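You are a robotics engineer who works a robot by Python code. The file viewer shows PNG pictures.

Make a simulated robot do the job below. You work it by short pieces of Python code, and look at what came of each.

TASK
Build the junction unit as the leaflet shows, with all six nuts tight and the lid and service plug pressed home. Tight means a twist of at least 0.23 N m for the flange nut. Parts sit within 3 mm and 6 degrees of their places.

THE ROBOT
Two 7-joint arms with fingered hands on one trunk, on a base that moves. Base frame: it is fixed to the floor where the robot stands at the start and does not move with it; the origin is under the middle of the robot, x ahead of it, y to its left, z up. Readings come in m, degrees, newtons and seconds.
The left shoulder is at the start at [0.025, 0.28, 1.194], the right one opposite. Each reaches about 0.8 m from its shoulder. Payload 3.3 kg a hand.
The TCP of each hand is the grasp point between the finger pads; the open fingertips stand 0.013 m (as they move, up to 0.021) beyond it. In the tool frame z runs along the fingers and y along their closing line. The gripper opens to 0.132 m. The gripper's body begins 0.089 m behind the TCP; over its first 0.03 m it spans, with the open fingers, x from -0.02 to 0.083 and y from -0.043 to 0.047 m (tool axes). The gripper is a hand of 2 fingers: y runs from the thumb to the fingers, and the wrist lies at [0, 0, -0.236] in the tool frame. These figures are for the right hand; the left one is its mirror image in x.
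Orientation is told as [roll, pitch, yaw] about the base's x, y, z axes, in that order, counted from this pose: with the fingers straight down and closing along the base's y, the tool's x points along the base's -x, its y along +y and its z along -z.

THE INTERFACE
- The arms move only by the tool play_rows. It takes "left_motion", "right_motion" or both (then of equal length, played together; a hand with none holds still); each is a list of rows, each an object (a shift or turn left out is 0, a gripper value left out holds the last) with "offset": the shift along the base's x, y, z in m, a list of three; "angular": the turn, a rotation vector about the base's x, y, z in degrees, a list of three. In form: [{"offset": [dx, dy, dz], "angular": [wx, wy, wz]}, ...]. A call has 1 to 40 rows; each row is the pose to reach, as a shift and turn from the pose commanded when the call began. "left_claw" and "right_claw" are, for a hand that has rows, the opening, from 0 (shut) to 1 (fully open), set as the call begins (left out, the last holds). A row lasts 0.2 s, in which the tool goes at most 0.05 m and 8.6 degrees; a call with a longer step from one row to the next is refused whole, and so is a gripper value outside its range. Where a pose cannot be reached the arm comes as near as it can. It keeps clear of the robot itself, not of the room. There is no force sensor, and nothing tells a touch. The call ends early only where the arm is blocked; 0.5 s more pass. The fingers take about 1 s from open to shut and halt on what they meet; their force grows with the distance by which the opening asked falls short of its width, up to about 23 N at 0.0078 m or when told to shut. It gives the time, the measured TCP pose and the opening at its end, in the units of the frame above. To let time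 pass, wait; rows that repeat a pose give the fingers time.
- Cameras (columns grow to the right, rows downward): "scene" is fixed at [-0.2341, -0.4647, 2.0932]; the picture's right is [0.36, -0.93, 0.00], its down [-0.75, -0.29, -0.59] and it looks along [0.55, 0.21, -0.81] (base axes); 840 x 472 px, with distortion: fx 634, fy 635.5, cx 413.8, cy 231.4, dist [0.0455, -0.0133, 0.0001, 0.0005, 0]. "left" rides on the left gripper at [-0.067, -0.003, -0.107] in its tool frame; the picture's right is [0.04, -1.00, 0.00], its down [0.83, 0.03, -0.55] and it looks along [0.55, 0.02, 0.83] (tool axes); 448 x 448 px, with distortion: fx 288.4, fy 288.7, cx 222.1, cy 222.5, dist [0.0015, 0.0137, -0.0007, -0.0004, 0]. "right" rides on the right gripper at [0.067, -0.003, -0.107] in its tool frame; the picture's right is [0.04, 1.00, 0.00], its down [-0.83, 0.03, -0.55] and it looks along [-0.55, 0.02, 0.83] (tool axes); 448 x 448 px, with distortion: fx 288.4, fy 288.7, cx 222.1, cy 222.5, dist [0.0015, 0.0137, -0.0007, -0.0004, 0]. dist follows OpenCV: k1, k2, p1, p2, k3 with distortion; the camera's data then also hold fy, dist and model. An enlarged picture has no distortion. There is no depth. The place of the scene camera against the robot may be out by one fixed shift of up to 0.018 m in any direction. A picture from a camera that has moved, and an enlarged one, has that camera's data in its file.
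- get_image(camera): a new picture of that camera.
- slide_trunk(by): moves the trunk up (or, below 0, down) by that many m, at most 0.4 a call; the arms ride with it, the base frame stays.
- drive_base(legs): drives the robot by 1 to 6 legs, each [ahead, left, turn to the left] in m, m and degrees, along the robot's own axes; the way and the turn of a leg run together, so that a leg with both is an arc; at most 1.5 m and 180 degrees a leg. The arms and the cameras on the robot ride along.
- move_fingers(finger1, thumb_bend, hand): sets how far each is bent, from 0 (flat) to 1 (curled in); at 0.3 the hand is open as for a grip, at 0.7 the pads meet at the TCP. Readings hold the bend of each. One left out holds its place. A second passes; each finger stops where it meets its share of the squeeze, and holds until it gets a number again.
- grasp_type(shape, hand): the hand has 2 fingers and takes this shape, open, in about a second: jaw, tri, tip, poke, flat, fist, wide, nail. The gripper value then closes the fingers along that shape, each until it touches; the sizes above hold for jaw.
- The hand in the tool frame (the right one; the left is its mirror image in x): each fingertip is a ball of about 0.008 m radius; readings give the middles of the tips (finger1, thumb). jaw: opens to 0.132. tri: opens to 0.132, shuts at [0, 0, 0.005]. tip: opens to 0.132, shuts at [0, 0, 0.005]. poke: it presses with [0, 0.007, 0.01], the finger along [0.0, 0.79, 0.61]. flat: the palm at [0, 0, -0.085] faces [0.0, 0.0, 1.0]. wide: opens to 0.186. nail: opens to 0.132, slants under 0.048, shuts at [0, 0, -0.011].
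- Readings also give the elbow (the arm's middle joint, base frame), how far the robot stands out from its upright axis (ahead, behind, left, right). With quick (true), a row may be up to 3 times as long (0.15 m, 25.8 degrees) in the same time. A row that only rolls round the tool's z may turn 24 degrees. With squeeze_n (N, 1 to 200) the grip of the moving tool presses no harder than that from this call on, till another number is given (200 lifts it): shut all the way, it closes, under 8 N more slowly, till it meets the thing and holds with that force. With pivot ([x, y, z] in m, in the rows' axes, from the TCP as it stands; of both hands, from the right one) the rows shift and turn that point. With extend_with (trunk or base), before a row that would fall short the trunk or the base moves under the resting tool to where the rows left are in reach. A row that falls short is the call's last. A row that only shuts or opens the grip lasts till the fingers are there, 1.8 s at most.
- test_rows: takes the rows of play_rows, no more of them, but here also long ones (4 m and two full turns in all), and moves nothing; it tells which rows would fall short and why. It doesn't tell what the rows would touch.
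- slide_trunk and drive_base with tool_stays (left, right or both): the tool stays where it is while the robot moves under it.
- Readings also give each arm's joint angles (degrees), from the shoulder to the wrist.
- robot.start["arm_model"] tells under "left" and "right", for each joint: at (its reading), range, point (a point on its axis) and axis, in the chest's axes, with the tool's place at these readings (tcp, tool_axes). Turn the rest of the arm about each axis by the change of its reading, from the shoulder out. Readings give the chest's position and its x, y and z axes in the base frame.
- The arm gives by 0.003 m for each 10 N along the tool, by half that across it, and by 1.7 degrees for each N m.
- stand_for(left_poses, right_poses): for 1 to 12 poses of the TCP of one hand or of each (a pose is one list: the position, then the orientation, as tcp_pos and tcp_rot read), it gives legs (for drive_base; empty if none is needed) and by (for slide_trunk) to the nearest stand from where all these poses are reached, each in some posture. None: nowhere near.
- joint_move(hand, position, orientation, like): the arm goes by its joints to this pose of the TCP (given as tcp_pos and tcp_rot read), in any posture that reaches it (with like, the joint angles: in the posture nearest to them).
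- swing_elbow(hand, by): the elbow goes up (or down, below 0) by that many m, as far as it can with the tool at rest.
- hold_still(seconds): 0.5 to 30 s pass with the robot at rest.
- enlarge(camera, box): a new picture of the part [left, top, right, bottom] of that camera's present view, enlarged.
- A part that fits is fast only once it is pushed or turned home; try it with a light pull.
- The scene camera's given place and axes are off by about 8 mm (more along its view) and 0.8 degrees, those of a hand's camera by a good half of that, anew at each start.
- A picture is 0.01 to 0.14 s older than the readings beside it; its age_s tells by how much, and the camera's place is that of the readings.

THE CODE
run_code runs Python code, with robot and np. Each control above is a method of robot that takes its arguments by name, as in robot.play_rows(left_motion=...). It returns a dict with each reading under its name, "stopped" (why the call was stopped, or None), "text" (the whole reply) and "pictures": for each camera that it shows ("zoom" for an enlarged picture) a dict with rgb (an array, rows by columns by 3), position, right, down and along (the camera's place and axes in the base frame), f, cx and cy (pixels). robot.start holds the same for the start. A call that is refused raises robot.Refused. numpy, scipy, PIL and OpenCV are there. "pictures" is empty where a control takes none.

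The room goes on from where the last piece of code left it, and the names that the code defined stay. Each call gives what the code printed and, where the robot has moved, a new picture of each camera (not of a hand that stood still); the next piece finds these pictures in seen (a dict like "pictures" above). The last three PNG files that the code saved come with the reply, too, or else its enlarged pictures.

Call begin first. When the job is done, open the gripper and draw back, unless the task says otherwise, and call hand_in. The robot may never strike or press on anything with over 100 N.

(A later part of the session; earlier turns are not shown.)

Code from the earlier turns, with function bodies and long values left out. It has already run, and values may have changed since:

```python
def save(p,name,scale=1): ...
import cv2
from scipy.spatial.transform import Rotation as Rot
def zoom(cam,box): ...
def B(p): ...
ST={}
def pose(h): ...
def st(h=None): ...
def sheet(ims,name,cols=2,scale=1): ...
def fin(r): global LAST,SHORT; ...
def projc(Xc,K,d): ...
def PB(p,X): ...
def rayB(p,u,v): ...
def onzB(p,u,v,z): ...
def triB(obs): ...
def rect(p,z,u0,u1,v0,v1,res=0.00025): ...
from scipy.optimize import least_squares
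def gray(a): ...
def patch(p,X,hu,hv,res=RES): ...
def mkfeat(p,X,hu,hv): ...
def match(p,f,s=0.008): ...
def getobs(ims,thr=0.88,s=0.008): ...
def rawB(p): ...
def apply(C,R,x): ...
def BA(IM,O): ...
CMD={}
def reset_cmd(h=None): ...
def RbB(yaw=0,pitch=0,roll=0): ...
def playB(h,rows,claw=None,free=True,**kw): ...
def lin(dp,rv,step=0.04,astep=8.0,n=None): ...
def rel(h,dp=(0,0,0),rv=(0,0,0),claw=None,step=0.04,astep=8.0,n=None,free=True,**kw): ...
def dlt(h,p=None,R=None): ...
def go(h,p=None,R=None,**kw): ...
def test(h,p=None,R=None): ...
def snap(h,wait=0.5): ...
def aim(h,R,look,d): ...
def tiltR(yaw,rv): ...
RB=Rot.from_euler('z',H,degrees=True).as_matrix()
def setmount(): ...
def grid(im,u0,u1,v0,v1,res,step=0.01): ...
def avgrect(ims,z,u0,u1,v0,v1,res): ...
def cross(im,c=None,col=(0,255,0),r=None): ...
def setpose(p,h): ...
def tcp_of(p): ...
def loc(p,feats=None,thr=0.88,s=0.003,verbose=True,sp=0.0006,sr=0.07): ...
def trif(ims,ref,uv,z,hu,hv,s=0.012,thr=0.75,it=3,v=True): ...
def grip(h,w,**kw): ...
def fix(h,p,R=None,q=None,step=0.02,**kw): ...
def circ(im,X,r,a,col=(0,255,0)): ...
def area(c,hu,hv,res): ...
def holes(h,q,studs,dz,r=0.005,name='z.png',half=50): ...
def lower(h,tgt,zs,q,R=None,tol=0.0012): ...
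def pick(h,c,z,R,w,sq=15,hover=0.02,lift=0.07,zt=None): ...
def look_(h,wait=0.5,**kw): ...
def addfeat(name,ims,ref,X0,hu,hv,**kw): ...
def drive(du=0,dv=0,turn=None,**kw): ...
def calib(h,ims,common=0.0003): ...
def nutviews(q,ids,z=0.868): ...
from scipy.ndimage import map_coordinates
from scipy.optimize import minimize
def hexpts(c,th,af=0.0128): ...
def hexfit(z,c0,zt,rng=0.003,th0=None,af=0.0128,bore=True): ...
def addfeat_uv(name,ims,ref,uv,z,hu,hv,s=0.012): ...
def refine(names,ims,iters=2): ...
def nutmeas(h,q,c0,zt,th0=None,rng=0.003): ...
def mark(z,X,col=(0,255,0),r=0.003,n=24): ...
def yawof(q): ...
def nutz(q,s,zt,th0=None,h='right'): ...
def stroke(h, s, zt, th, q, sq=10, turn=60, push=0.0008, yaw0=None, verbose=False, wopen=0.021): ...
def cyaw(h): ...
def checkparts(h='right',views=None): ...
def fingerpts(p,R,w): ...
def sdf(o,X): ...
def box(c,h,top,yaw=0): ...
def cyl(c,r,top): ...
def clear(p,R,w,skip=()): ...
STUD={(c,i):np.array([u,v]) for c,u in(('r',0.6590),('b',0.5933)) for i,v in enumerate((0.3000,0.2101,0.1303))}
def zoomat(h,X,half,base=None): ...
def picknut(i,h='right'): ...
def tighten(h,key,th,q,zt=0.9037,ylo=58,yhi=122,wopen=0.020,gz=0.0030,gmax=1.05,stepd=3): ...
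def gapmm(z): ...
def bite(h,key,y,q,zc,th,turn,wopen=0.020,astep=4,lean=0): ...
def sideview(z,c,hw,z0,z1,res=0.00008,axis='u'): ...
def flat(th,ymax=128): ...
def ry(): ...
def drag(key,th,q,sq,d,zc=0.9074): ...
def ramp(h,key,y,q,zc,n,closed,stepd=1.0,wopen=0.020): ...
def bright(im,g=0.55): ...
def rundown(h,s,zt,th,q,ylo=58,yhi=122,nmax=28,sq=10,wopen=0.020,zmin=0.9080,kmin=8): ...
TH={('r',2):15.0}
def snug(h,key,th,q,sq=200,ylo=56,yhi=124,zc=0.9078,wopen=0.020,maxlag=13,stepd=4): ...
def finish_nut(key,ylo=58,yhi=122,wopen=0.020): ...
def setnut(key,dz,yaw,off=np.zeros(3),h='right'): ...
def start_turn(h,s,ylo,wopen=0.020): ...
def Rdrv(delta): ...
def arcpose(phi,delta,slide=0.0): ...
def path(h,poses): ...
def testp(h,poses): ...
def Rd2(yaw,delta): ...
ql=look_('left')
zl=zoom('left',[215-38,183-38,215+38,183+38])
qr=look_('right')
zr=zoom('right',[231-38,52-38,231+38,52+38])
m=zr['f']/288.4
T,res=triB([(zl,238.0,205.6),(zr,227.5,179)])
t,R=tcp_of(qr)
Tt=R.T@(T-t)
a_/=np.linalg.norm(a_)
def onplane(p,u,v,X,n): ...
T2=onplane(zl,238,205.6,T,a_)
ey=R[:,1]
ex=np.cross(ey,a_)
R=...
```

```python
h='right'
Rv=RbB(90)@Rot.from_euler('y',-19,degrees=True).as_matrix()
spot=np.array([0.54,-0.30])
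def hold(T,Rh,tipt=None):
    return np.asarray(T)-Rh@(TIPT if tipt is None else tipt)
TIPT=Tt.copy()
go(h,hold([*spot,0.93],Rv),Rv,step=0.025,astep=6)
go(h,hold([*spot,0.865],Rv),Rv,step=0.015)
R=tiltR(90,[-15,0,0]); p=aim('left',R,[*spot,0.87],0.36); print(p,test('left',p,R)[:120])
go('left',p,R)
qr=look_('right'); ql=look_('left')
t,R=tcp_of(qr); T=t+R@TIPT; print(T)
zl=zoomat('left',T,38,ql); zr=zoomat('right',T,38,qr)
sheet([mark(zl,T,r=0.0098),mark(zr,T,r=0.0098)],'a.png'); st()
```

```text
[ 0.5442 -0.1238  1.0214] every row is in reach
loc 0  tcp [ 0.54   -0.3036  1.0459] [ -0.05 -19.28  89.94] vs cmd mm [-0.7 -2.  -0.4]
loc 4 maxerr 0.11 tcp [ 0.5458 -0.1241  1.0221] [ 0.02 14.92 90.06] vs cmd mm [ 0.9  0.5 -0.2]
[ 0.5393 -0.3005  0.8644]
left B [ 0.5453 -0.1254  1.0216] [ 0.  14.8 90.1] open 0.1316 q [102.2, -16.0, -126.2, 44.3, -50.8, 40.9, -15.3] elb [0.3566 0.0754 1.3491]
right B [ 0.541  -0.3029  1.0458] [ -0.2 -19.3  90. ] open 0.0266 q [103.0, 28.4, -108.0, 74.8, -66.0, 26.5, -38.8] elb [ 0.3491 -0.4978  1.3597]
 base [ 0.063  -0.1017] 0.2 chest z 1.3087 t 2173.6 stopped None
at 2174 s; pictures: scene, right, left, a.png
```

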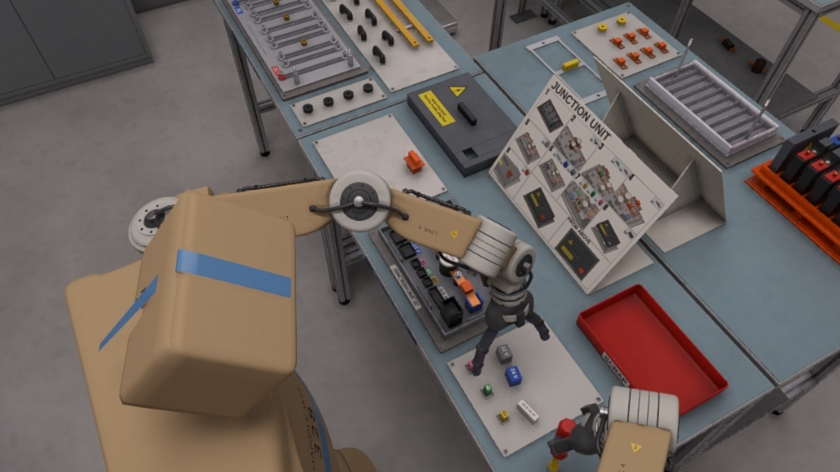

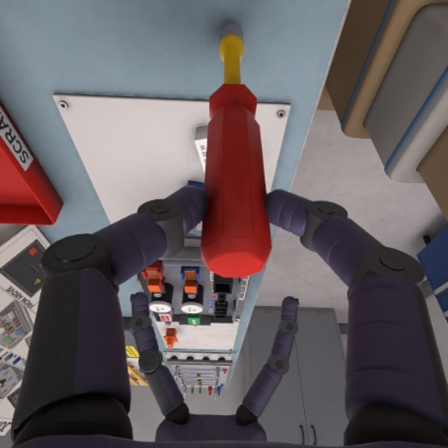

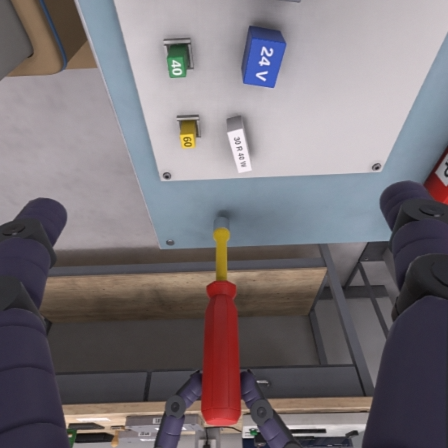

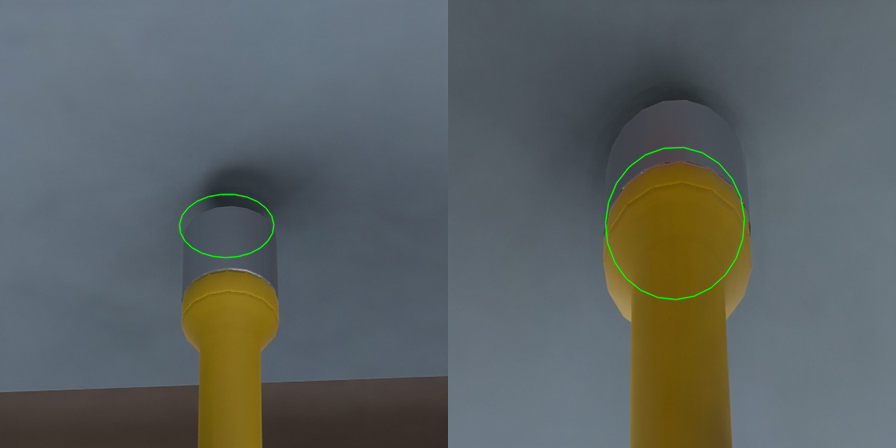

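```python
RS=0.0098; S1=0.0145
def sockpts(z,T,a,s1=None,r=RS):
    """outline points (image) and normals: rim arc, two sides, yellow boundary. a points from tip to handle"""
    s1=S1 if s1 is None else s1
    d=z['C']-T; e1=d-a*(d@a); D=np.linalg.norm(e1); e1/=D; e2=np.cross(a,e1)
    am=np.arccos(r/D); out=[]
    def cp(an,s): return T+np.outer(s*np.ones_like(an),a)+r*(np.outer(np.cos(an),e1)+np.outer(np.sin(an),e2))
    an=np.linspace(-am*0.85,am*0.85,21)
    segs=[cp(an,0.0),cp(an,s1),cp(np.full(8,am),np.linspace(0.001,0.010,8)),cp(np.full(8,-am),np.linspace(0.001,0.010,8))]
    P=[];N=[]
    for s_ in segs:
        p=PB(z,s_); t=np.gradient(p,axis=0); t/=np.linalg.norm(t,axis=1)[:,None]; P.append(p); N.append(np.c_[t[:,1],-t[:,0]])
    return P,N
def gradc(z,sig):
    k=('g',sig)
    if k not in z:
        g=cv2.GaussianBlur(np.sqrt(z['rgb'].astype(np.float32)),(0,0),sig); z[k]=(cv2.Sobel(g,cv2.CV_32F,1,0),cv2.Sobel(g,cv2.CV_32F,0,1))
    return z[k]
def sockscore(z,T,a,sig,s1=None,wts=(1,1,1,1)):
    P,N=sockpts(z,T,a,s1); w=np.concatenate([np.full(len(p),k) for p,k in zip(P,wts)]); P=np.concatenate(P);N=np.concatenate(N); gx,gy=gradc(z,sig)
    mx=P[:,0].astype(np.float32)[None];my=P[:,1].astype(np.float32)[None]
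    e=np.stack([map_coordinates(gx[...,c],[P[:,1],P[:,0]],order=1)*N[:,0]+map_coordinates(gy[...,c],[P[:,1],P[:,0]],order=1)*N[:,1] for c in range(3)],1)
    return (w*np.sqrt(np.linalg.norm(e,axis=1))).mean()
def drawsock(z,T,a,g=0.6):
    im=np.ascontiguousarray(bright(z['rgb'],g))
    for p in sockpts(z,T,a)[0]:
        for x in p: cv2.circle(im,(int(round(x[0]*16)),int(round(x[1]*16))),16,(0,255,0),-1,cv2.LINE_AA,4)
    return im
def fit1(z,T0,pin,rng=0.006,step=0.0005):
    """shift across the view ray"""
    d=T0-z['C']; d/=np.linalg.norm(d); b1=np.cross(d,z['Rc'][:,1]); b1/=np.linalg.norm(b1); b2=np.cross(d,b1)
    def TT(x): return T0+b1*x[0]+b2*x[1]
    def A(T): return (pin-T)/np.linalg.norm(pin-T)
    g=np.arange(-rng,rng+1e-9,step); best=max(((sockscore(z,TT((x,y)),A(T0),2.5),x,y) for x in g for y in g))
    x0=np.array(best[1:])*1e3
    r=minimize(lambda x:-sockscore(z,TT(x/1e3),A(T0),1.2),x0,method='Nelder-Mead',options=dict(initial_simplex=x0+np.r_[np.zeros((1,2)),np.eye(2)*0.2],xatol=0.01,fatol=1e-4))
    return TT(r.x/1e3)
pin=t+R@[0,0,0.005]
for s1 in [0.013,0.014,0.015,0.016,0.017]:
    S1=s1; Ta=fit1(zl,T,pin,0.004);Tb=fit1(zr,T,pin,0.008,0.001)
    Tn,res=triB([(zl,*PB(zl,Ta)),(zr,*PB(zr,Tb))]); an=(pin-Tn)/np.linalg.norm(pin-Tn)
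    print(s1,Tn,res,sockscore(zl,Ta,an,1.2),sockscore(zr,Tb,an,1.2))
```

```text
0.013 [ 0.5393 -0.3001  0.8682] [0.64, 0.64] 1.3025428389297673 1.556206430101877
0.014 [ 0.5396 -0.301   0.8705] [0.29, 0.29] 1.7502843048521446 1.4905524977656588
0.015 [ 0.5392 -0.3007  0.8697] [0.57, 0.57] 1.7114518126035498 1.5265824687150795
0.016 [ 0.5393 -0.3001  0.8684] [0.66, 0.66] 1.7616205472830107 1.5112754601997798
0.017 [ 0.5393 -0.3001  0.8682] [0.63, 0.63] 2.1349972374274864 1.5168399004902213
at 2174 s; pictures: none, as the robot has not moved
```

```python
def fres(x):
    Tn=x[:3]; a=(pin-Tn)/np.linalg.norm(pin-Tn); o=[]
    for z,(xm,y0,y1) in [(zl,(230.3,206,269.5)),(zr,(230,100,162))]:
        P,N=sockpts(z,Tn,a,x[3]); o+=[P[0][10,0]-xm,P[0][10,1]-y0,P[1][10,1]-y1]
    return o
s=least_squares(fres,np.r_[T,0.015],x_scale=0.001); print(s.x,s.fun)
Tn=s.x[:3]; S1=s.x[3]; an=(pin-Tn)/np.linalg.norm(pin-Tn); print(np.linalg.norm(pin-Tn),an,R.T@(Tn-t))
sheet([drawsock(zl,Tn,an),drawsock(zr,Tn,an)],'a.png',2,1.5)
```

```text
[ 0.5394 -0.3054  0.863   0.0186] [-3.0435 -1.7038  2.0803 -1.9266  2.0655 -2.4027]
0.1782320475505729 [0.0032 0.0194 0.9998] [0.0621 0.0007 0.1721]
at 2174 s; pictures: a.png
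```

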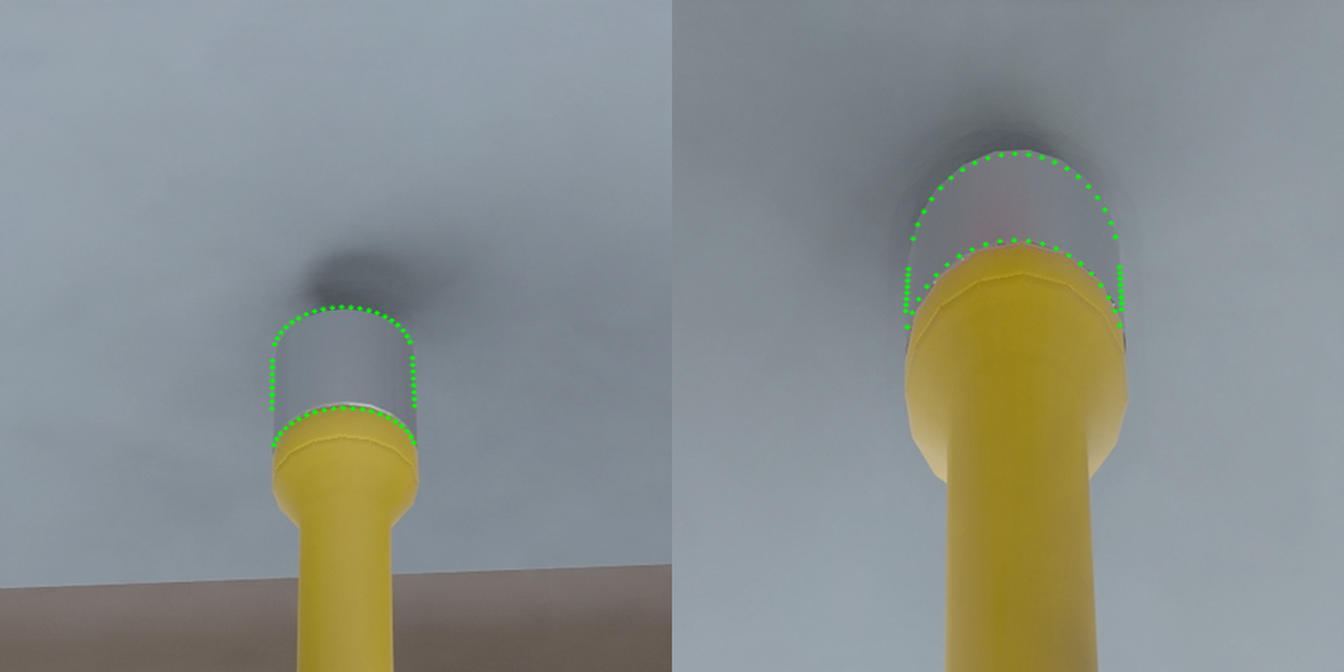

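```python
S1=0.0182
def pinpose(c,R): return np.asarray(c)-0.005*R[:,2],R
c0=CMD[h]['p']+0.005*CMD[h]['R'][:,2]
c1=c0+[0,0,-(0.863-0.852)-0.0015]
go(h,*pinpose(c1,Rv),step=0.004,free=False)
ql=look_('left',verbose=False); z1=zoomat('left',Tn+[0,0,-0.008],38,ql)
PP=[pinpose(c1+[0,-0.003*k,0],RbB(90)@Rot.from_euler('y',-19*(1-k)+0.0*k,degrees=True).as_matrix()) for k in np.linspace(0.1,1,10)]
print(testp(h,PP))
playB(h,path(h,PP),free=False)
ql=look_('left',verbose=False); z2=zoomat('left',Tn+[0,0,-0.008],38,ql)
rel(h,[0,0,0.012],step=0.004,free=False)
qr=look_('right'); ql=look_('left')
t,R=tcp_of(qr); pin=t+R@[0,0,0.005]; T=pin+R@[0,0,0.178]
zl=zoomat('left',T,38,ql); zr=zoomat('right',T,38,qr)
sheet([z1,z2,drawsock(zl,T,-R[:,2]),drawsock(zr,T,-R[:,2])],'a.png'); st(h)
```

```text
every row is in reach
loc 0  tcp [ 0.5403 -0.3045  1.0467] [ 0.13  0.05 90.01] vs cmd mm [-0.4 -1.6  0.7]
loc 4 maxerr 0.11 tcp [ 0.5457 -0.124   1.022 ] [ 0.03 14.92 90.05] vs cmd mm [ 0.8  0.6 -0.3]
right B [ 0.5399 -0.3032  1.0473] [ 0.1  0.1 89.9] open 0.0266 q [108.4, 11.7, -117.1, 68.5, -74.6, 24.7, -33.9] elb [ 0.3617 -0.417   1.3886]
 base [ 0.063  -0.1017] 0.2 chest z 1.3086 t 2181.2 stopped None
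at 2181 s; pictures: scene, right, a.png
```

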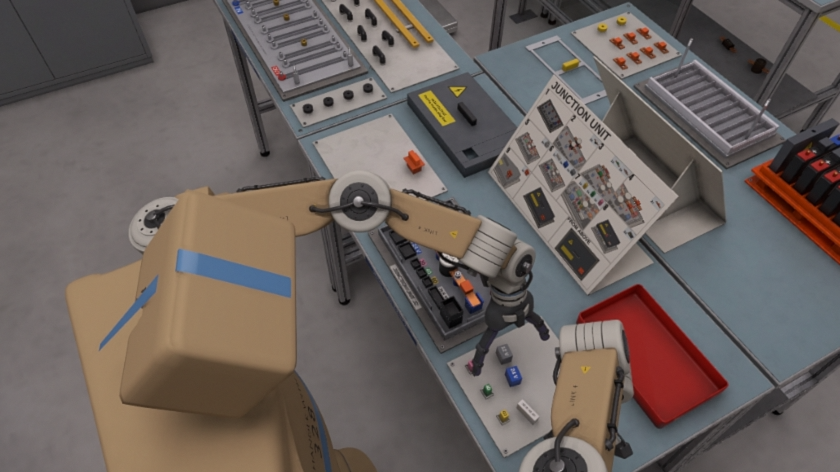

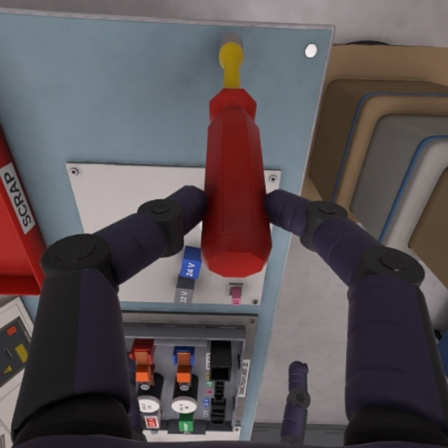

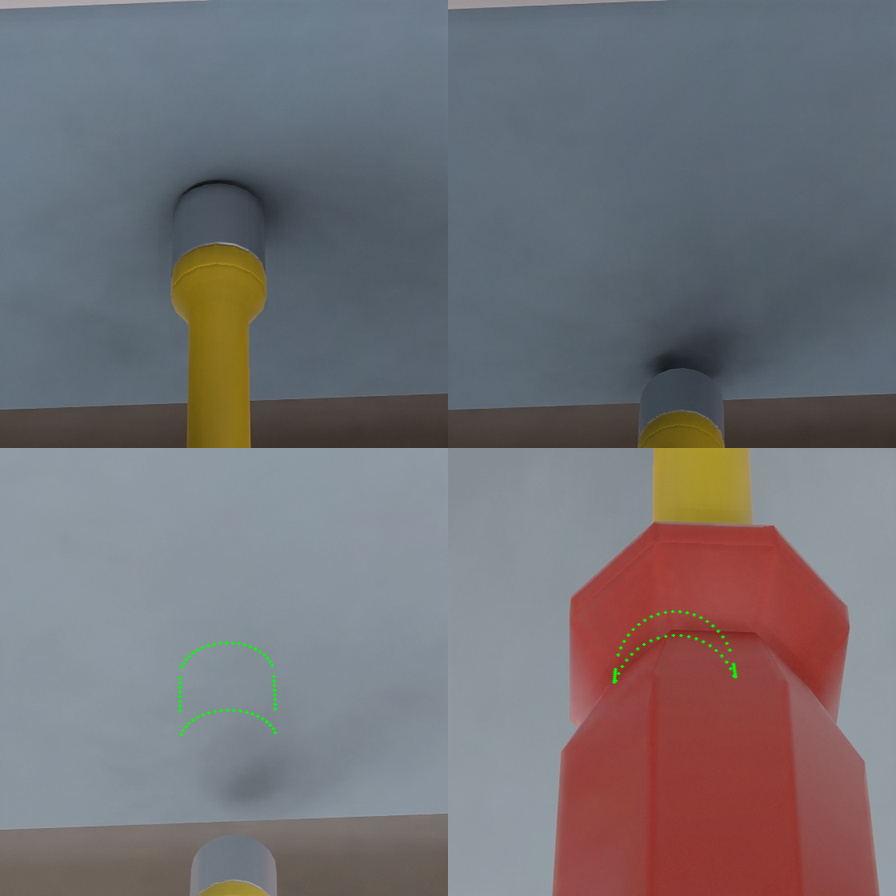

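```python
TIPT=np.array([0.0621,0.0007,0.1721])
def Rup(yaw,tipt=None):
    """hand orientation that holds the driver upright"""
    d=(TIPT if tipt is None else tipt)-[0,0,0.005]; d=d/np.linalg.norm(d)
    ax_=np.cross(d,[0,0,1]); r=Rot.from_rotvec(ax_/np.linalg.norm(ax_)*np.arccos(d[2])).as_matrix()
    return RbB(yaw)@r
go('left',[0.40,0.15,1.12],RbB(90))
rel(h,[0,0,0.06],step=0.02)
go(h,hold([0.48,-0.30,0.98],Rup(100)),Rup(100),step=0.025,astep=6)
drive(0,0.43); drive(0.165-B([*ST['robot x, y, heading'][:2],0])[0],0)
st()
for k in [('r',2),('b',2),('r',1),('b',1)]:
    print(k,[test(h,hold([*STUD[k],0.91],Rup(y)),Rup(y))[:5] for y in [20,40,60,90,120,140]])
```

```text
base [0.0618 0.3264] 0.1
base [0.1628 0.3304] -0.2
left B [0.5028 0.5802 1.1201] [-0.3  0.3 89.8] open 0.1316 q [130.7, 36.0, -116.7, 121.3, -71.8, 26.1, -8.0] elb [0.3885 0.7565 1.4626]
right B [0.5805 0.1246 1.1646] [ -0.6 -20.4  99.9] open 0.0266 q [124.2, 33.7, -112.9, 91.1, -68.2, 40.9, -36.9] elb [ 0.4063 -0.0957  1.4466]
 base [0.1628 0.3304] -0.2 chest z 1.3099 t 2191.8 stopped None
('r', 2) ['every', 'every', 'every', 'every', 'every', 'right']
('b', 2) ['every', 'every', 'every', 'every', 'every', 'every']
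('r', 1) ['every', 'every', 'every', 'every', 'every', 'right']
('b', 1) ['every', 'every', 'every', 'every', 'every', 'every']
at 2192 s; pictures: scene, right, left
```

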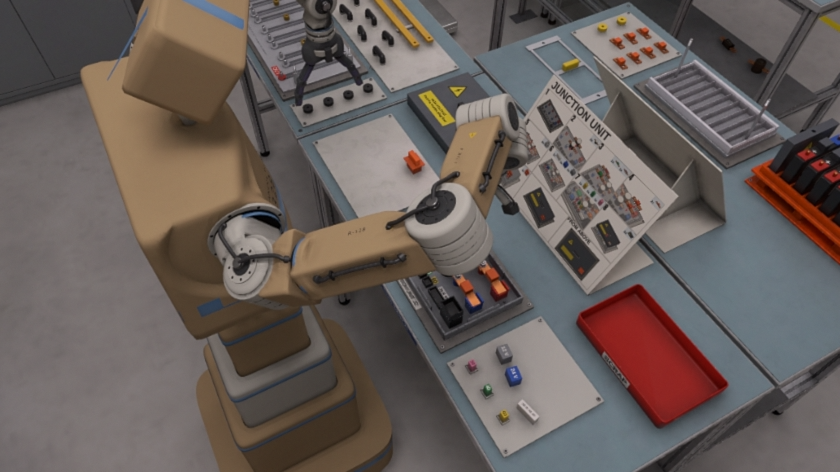

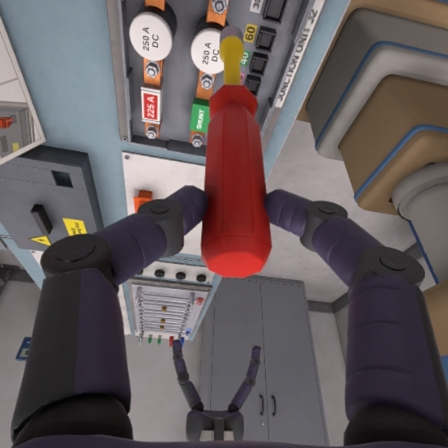

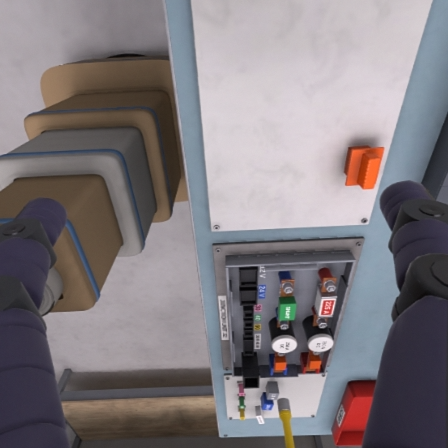

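```python
def Rlook(yaw,tilt): return RbB(yaw)@Rot.from_euler('y',tilt,degrees=True).as_matrix()
for yw in [110,125,140]:
  for tl in [10,20]:
    R=Rlook(yw,tl); p=aim('left',R,[0.61,0.20,0.905],0.30); print(yw,tl,p,(R@np.array([0.55,0.02,0.83])).round(2),test('left',p,R)[:100])
```

```text
110 10 [0.5714 0.3149 1.0278] [ 0.22 -0.65 -0.72] every row is in reach
110 20 [0.5647 0.3332 1.0049] [ 0.26 -0.76 -0.59] every row is in reach
125 10 [0.543  0.301  1.0278] [ 0.38 -0.57 -0.72] every row is in reach
125 20 [0.5318 0.3169 1.0049] [ 0.44 -0.67 -0.59] every row is in reach
140 10 [0.5191 0.2802 1.0278] [ 0.51 -0.46 -0.72] every row is in reach
140 20 [0.5042 0.2927 1.0049] [ 0.6  -0.53 -0.59] every row is in reach
at 2192 s; pictures: scene
```

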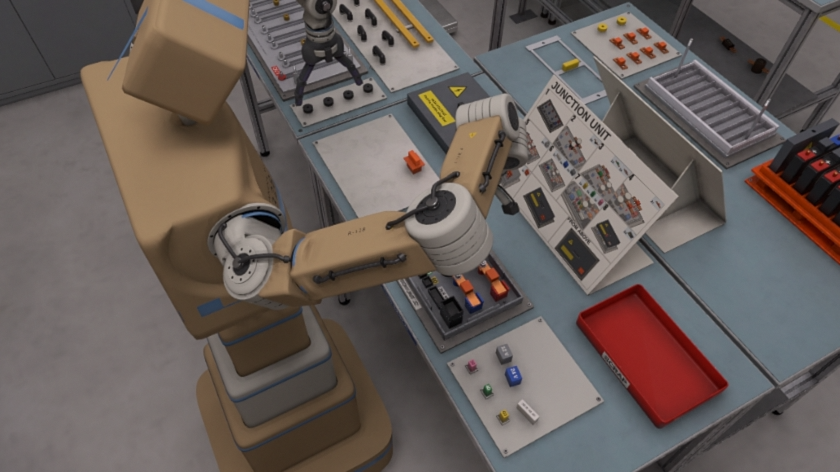

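```python
Rl=Rlook(140,12); go('left',aim('left',Rl,[0.61,0.19,0.905],0.29)+[0,0,0.03],Rl); rel('left',[0,0,-0.03])
key=('b',2); s=STUD[key]; psi=TH[key]+23+60 if key in TH else None
print(TH)
```

```text
{('r', 2): 15.0, ('b', 2): np.float64(22.422372648368942), ('b', 1): np.float64(12.142824529876652), ('r', 1): np.float64(23.933297608438128), ('b', 0): np.float64(38.835305292844886), ('r', 0): np.float64(38.97718700765188)}
at 2196 s; pictures: scene, left
```

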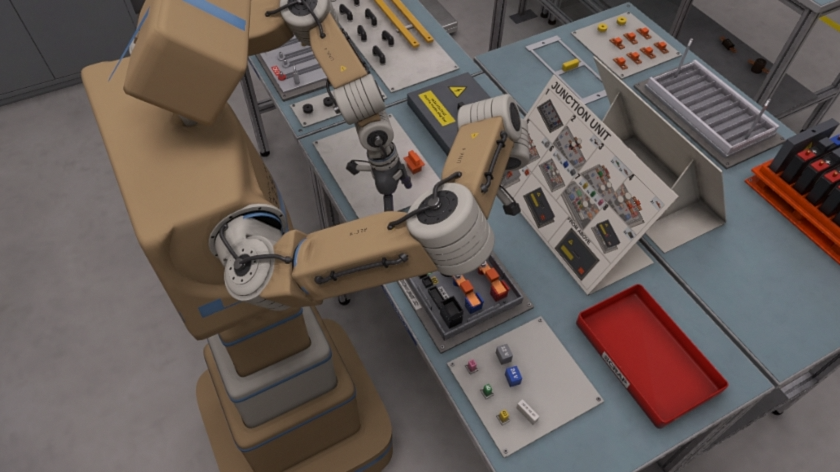

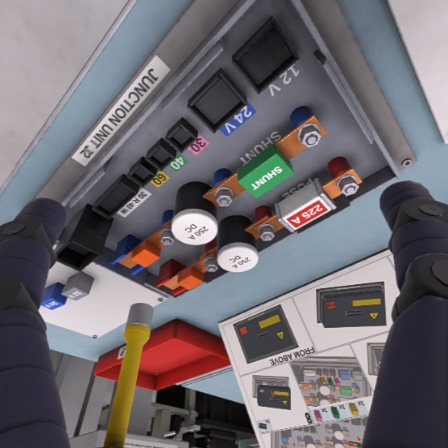

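```python
psi=TH[key]+83
go(h,hold([*s,0.95],Rup(psi)),Rup(psi),step=0.02)
go(h,hold([*s,0.922],Rup(psi)),Rup(psi),step=0.01)
def see(v=True,wait=0.5,rng=0.002):
    qr=look_('right',wait=wait,verbose=False); ql=look_('left',wait=0,verbose=False)
    t,R=tcp_of(qr); pin=t+R@[0,0,0.005]; T=t+R@TIPT
    zl=zoomat('left',T,38,ql); zr=zoomat('right',T,38,qr)
    Ta=fit1(zl,T,pin,rng,0.0004); Tb=fit1(zr,T,pin,rng,0.0004)
    Tn,res=triB([(zl,*PB(zl,Ta)),(zr,*PB(zr,Tb))]); a=(pin-Tn)/np.linalg.norm(pin-Tn)
    o=dict(qr=qr,ql=ql,zl=zl,zr=zr,T=Tn,a=a,pin=pin,tt=R.T@(Tn-t),res=res[0],R=R,Ta=Ta,Tb=Tb)
    if v: print('n',len(qr['used']),len(ql['used']),'T',(Tn*1000).round(2),'res',res[0],'tool',(o['tt']*1000).round(1),'lean',np.degrees(a[:2]).round(2),'yaw %.2f'%dyawof(R))
    return o
def dyawof(R):
    y=R[:,1]; return (np.degrees(np.arctan2(y[1],y[0]))-90)%360
def show(o,name='a.png',sc=1.5): sheet([drawsock(o['zl'],o['Ta'],o['a']),drawsock(o['zr'],o['Tb'],o['a'])],name,2,sc)
o=see(rng=0.004); show(o)
```

```text
n 4 8 T [595.03 131.14 922.18] res 0.11 tool [ 61.8   0.9 171.2] lean [ 0.07 -0.12] yaw 105.23
at 2199 s; pictures: scene, right, a.png
```

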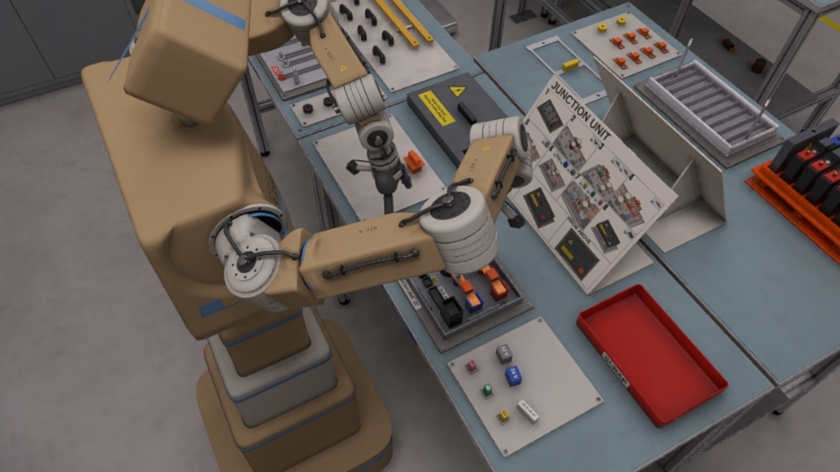

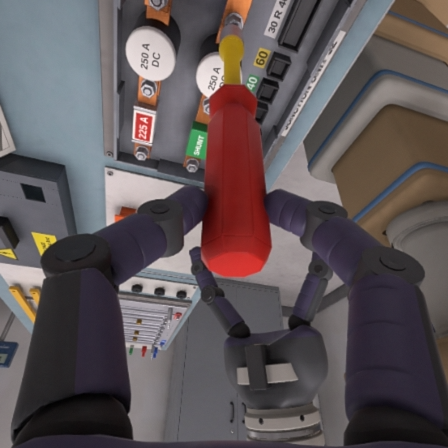

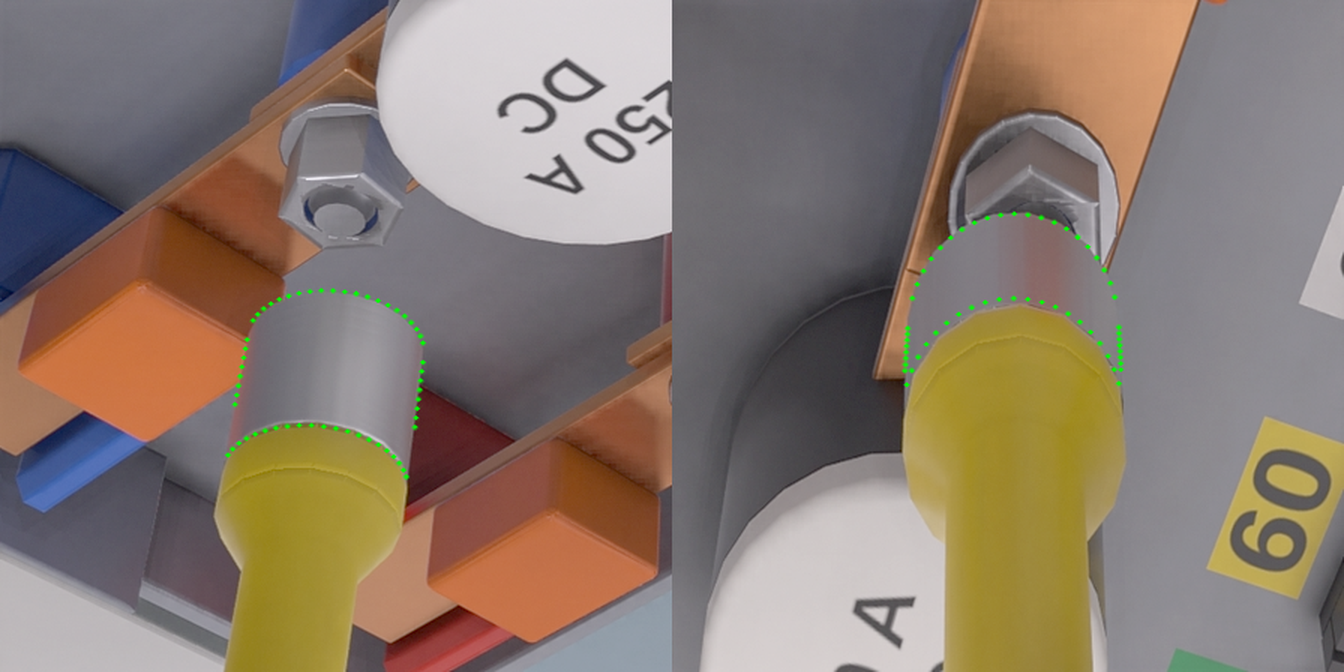

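```python
TIPT=o['tt'].copy()
def center(s,z,o=None,tol=0.00018,n=5):
    for k in range(n):
        o=o or see()
        e=np.r_[s,z]-o['T']
        if np.abs(e[:2]).max()<tol and abs(e[2])<0.0008: return o
        rel(h,e*(0.9 if k else 1),free=False,step=0.006); o=None
    return see()
o=center(s,0.9065,o); show(o,'a.png')
rel(h,[0,0,-0.005],free=False,step=0.002); o=see(); show(o,'b.png')
```

```text
n 4 8 T [593.42 130.56 906.88] res 0.18 tool [ 61.9   0.8 171.2] lean [ 0.1  -0.19] yaw 105.27
n 4 8 T [593.43 130.5  907.09] res 0.19 tool [ 61.9   0.8 171. ] lean [ 0.09 -0.17] yaw 105.27
n 4 8 T [593.31 130.31 906.11] res 0.18 tool [ 61.9   0.8 171.1] lean [ 0.06 -0.16] yaw 105.26
n 4 8 T [592.79 130.75 901.24] res 0.2 tool [ 61.2   0.8 171.5] lean [ 0.19 -0.39] yaw 105.28
at 2203 s; pictures: scene, right, a.png, b.png
```

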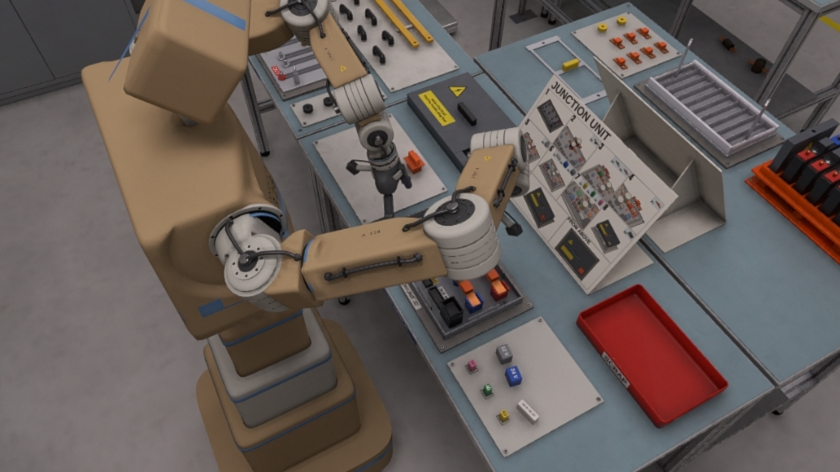

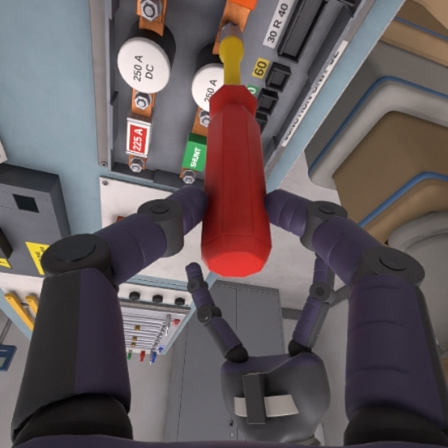

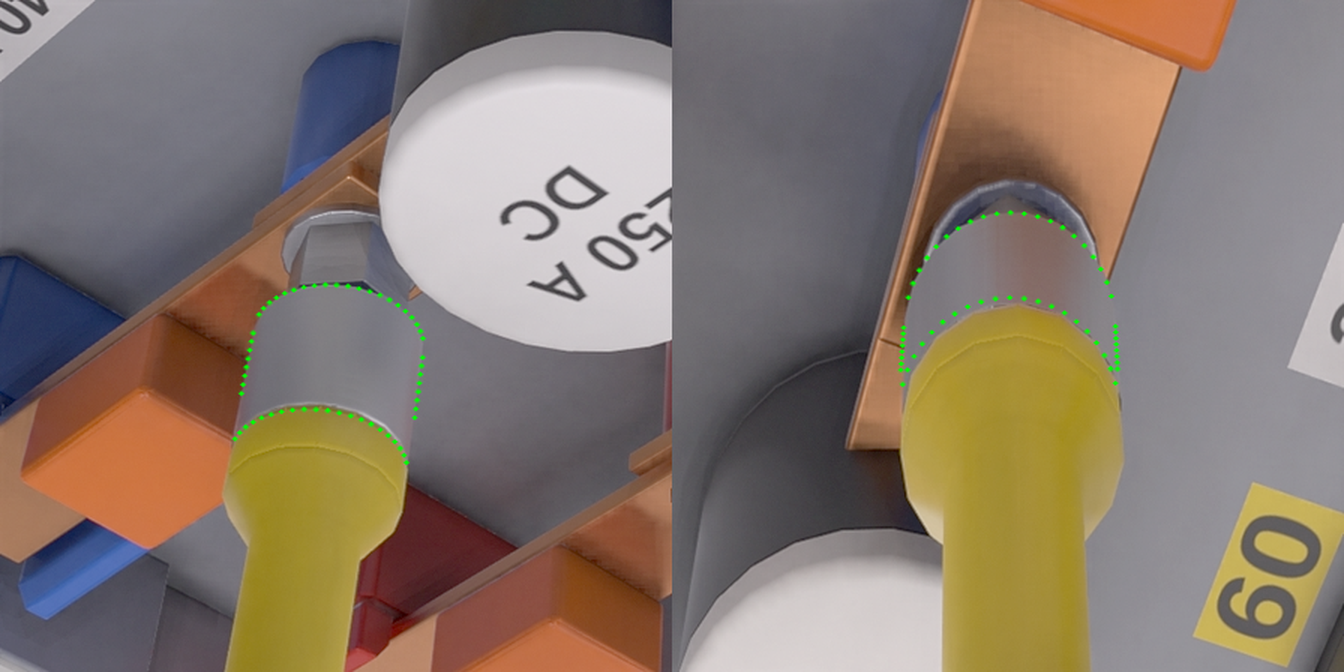

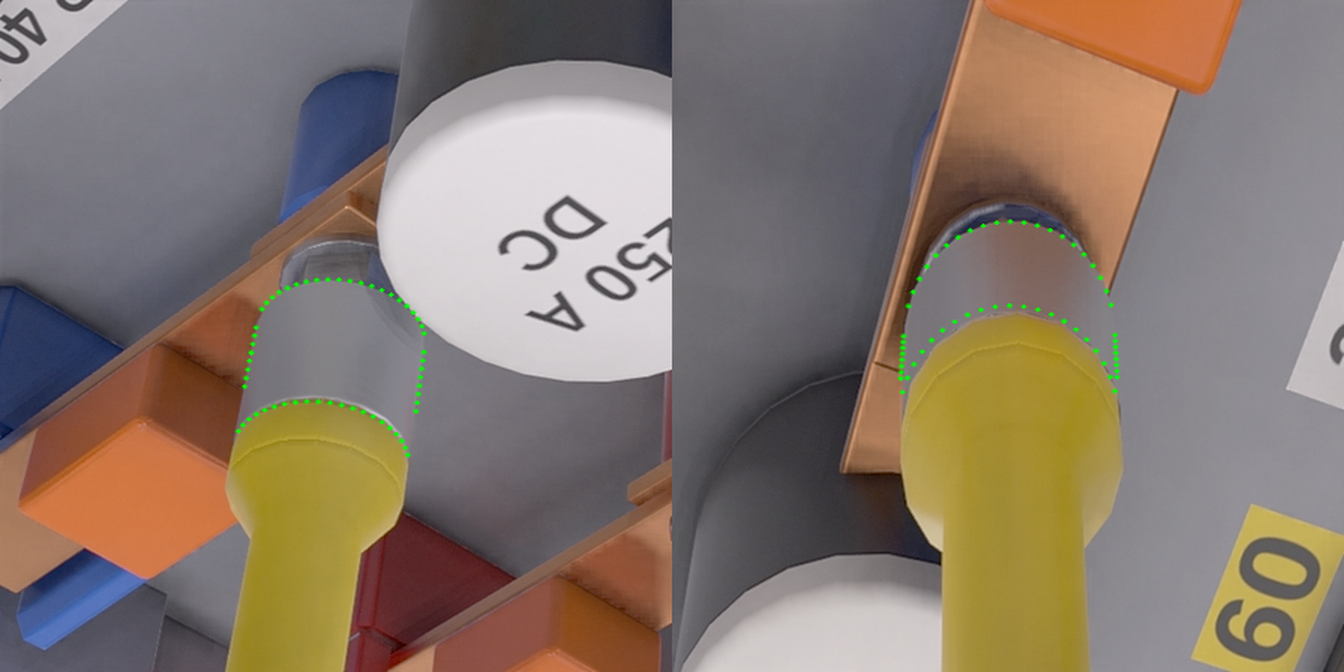

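```python
rel(h,[0,0,-0.0055],free=False,step=0.002); o=see(); show(o,'b.png')
def turn(deg,**kw):
    c=CMD[h]; pin=c['p']+0.005*c['R'][:,2]; n=int(np.ceil(abs(deg)/6))
    PP=[pinpose(pin,Rot.from_euler('z',deg*(k+1)/n,degrees=True).as_matrix()@c['R']) for k in range(n)]
    return playB(h,path(h,PP),free=False,**kw)
def hz(): return zoom('right',[233-40,110-40,233+40,110+40])
def give(o): return Rot.from_matrix(o['R']@CMD[h]['R'].T).as_rotvec(degrees=True)
HZ=[hz()]; print('give',give(o))
for k in range(5):
    turn(-5); o=see(); HZ.append(hz()); print('  give',give(o).round(2),'read',Rot.from_matrix(RB.T@pose(h)[1]@CMD[h]['R'].T).as_rotvec(degrees=True).round(2),ST['right_opening'])
sheet([bright(z['rgb'],0.7) for z in HZ],'a.png',3); show(o,'c.png')
```

```text
n 4 8 T [592.91 130.61 896.01] res 0.18 tool [ 61.6   0.7 171.2] lean [ 0.08 -0.32] yaw 105.29
give [ 0.1941  0.0464 -0.0562]
n 4 8 T [592.93 130.81 896.07] res 0.16 tool [ 60.3  -0.2 171.7] lean [ 0.08 -0.39] yaw 100.74
  give [-0.23  0.25  0.39] read [-0.21  0.27  0.33] 0.0266
n 4 8 T [593.01 130.9  896.08] res 0.08 tool [ 60.6  -0.2 171.6] lean [-0.03 -0.41] yaw 95.73
  give [-0.08  0.22  0.38] read [-0.08  0.21  0.3 ] 0.0266
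n 6 8 T [593.05 130.9  896.07] res 0.14 tool [ 60.9  -0.3 171.4] lean [-0.16 -0.34] yaw 90.50
  give [-0.03  0.14  0.15] read [-0.06  0.12  0.16] 0.0265
n 5 8 T [593.13 130.94 896.24] res 0.06 tool [ 60.8  -0.3 171.6] lean [-0.22 -0.32] yaw 85.36
  give [-0.05  0.1   0.01] read [ 0.06  0.21 -0.  ] 0.0244
n 5 8 T [592.73 131.77 896.94] res 0.26 tool [ 60.6  -1.  170.8] lean [-0.32 -0.35] yaw 80.46
  give [0.05 0.27 0.11] read [-0.01  0.31  0.13] 0.0241
at 2210 s; pictures: scene, right, b.png, a.png, c.png
```

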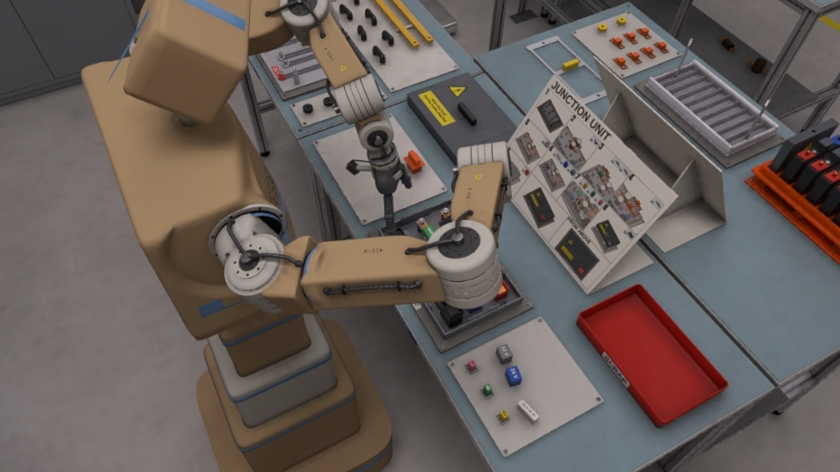

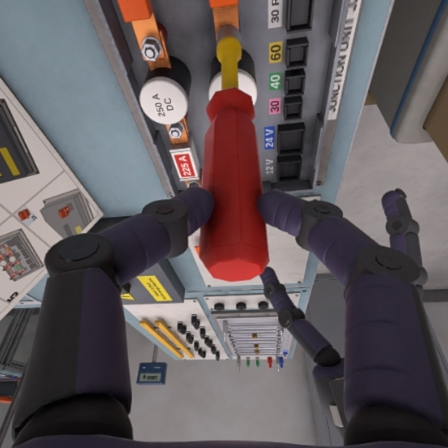

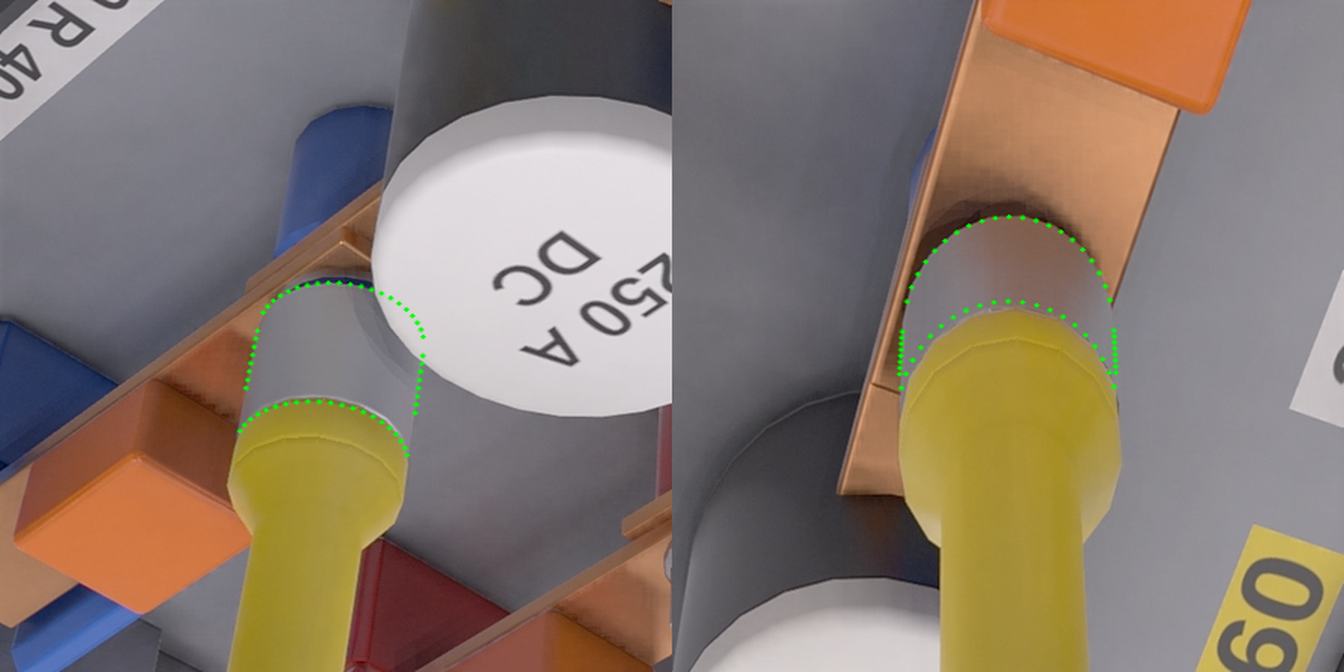

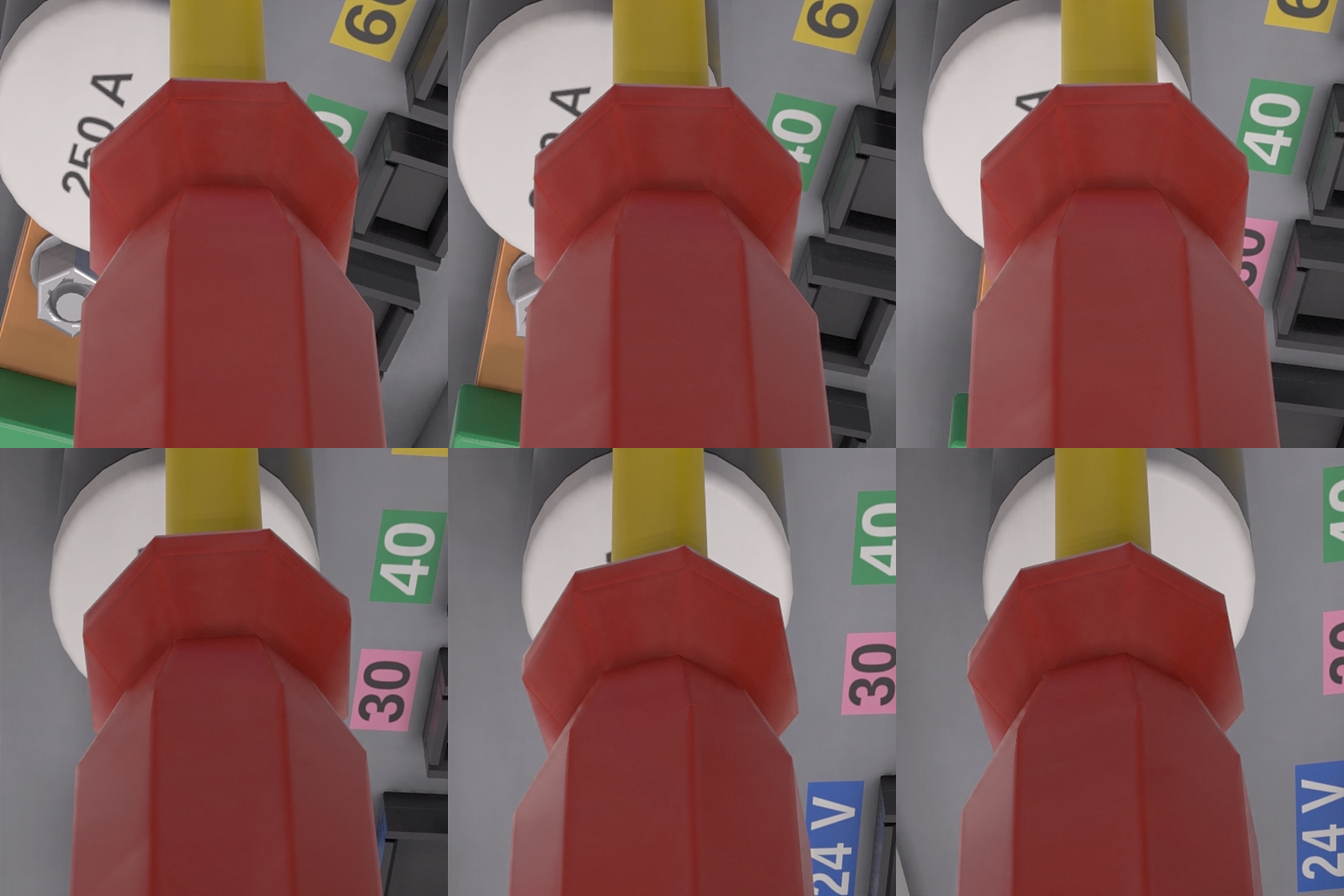

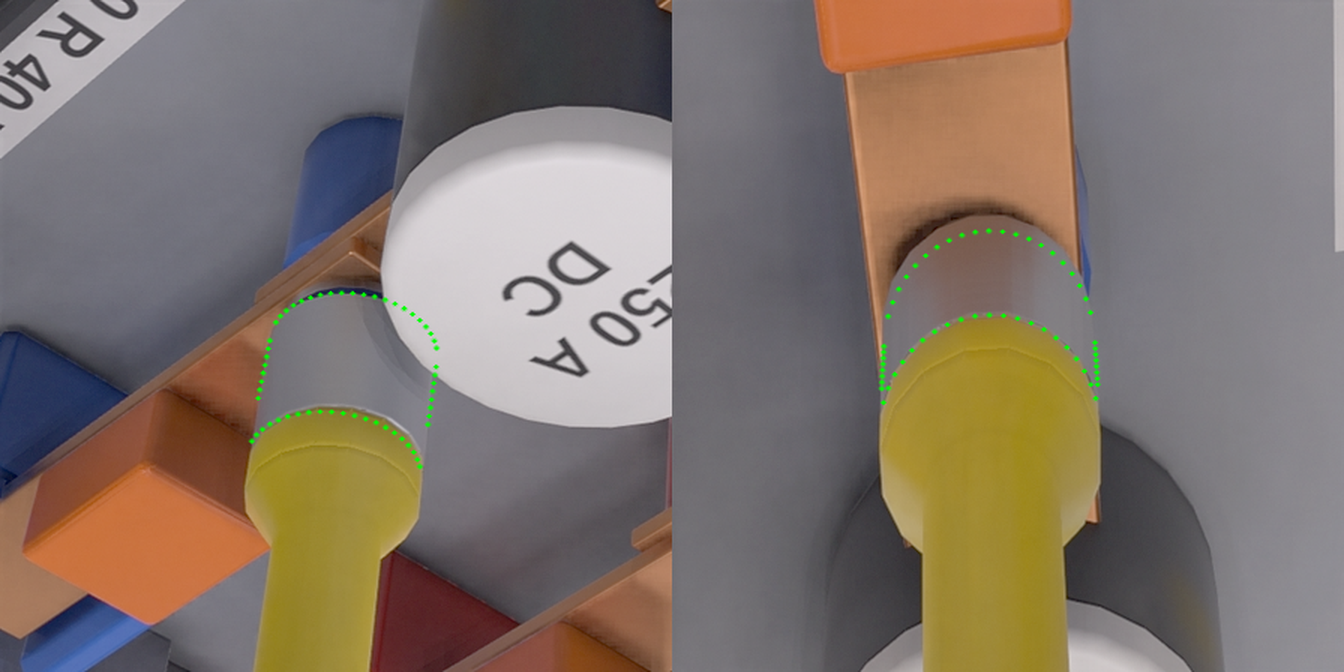

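```python
rel(h,[0,0,-0.002],free=False,step=0.001)
qa=look_(h,sr=0.5,verbose=False); ra=pose(h)
grip(h,0.034); qb=look_(h,wait=1.0,sr=0.5,verbose=False); rb=pose(h)
print(ST['right_opening'],len(qa['used']),len(qb['used']))
print('vision',Rot.from_matrix(qa['Rc']@qb['Rc'].T).as_rotvec(degrees=True).round(2),((tcp_of(qa)[0]-tcp_of(qb)[0])*1000).round(2))
print('read',Rot.from_matrix(RB.T@ra[1]@rb[1].T@RB).as_rotvec(degrees=True).round(2))
ql=look_('left',wait=0); zl=zoomat('left',[*s,0.90],38,ql)
sheet([qa,qb,ql,zl],'a.png',2)
```

```text
0.0336 5 7
vision [ 0.06 -0.26 -0.06] [-1.11  0.26  0.47]
read [-0. -0.  0.]
loc 8 maxerr 0.27 tcp [0.5232 0.2691 1.0179] [ -0.1   11.79 139.88] vs cmd mm [1.1 1.1 1.1]
at 2214 s; pictures: scene, right, a.png
```

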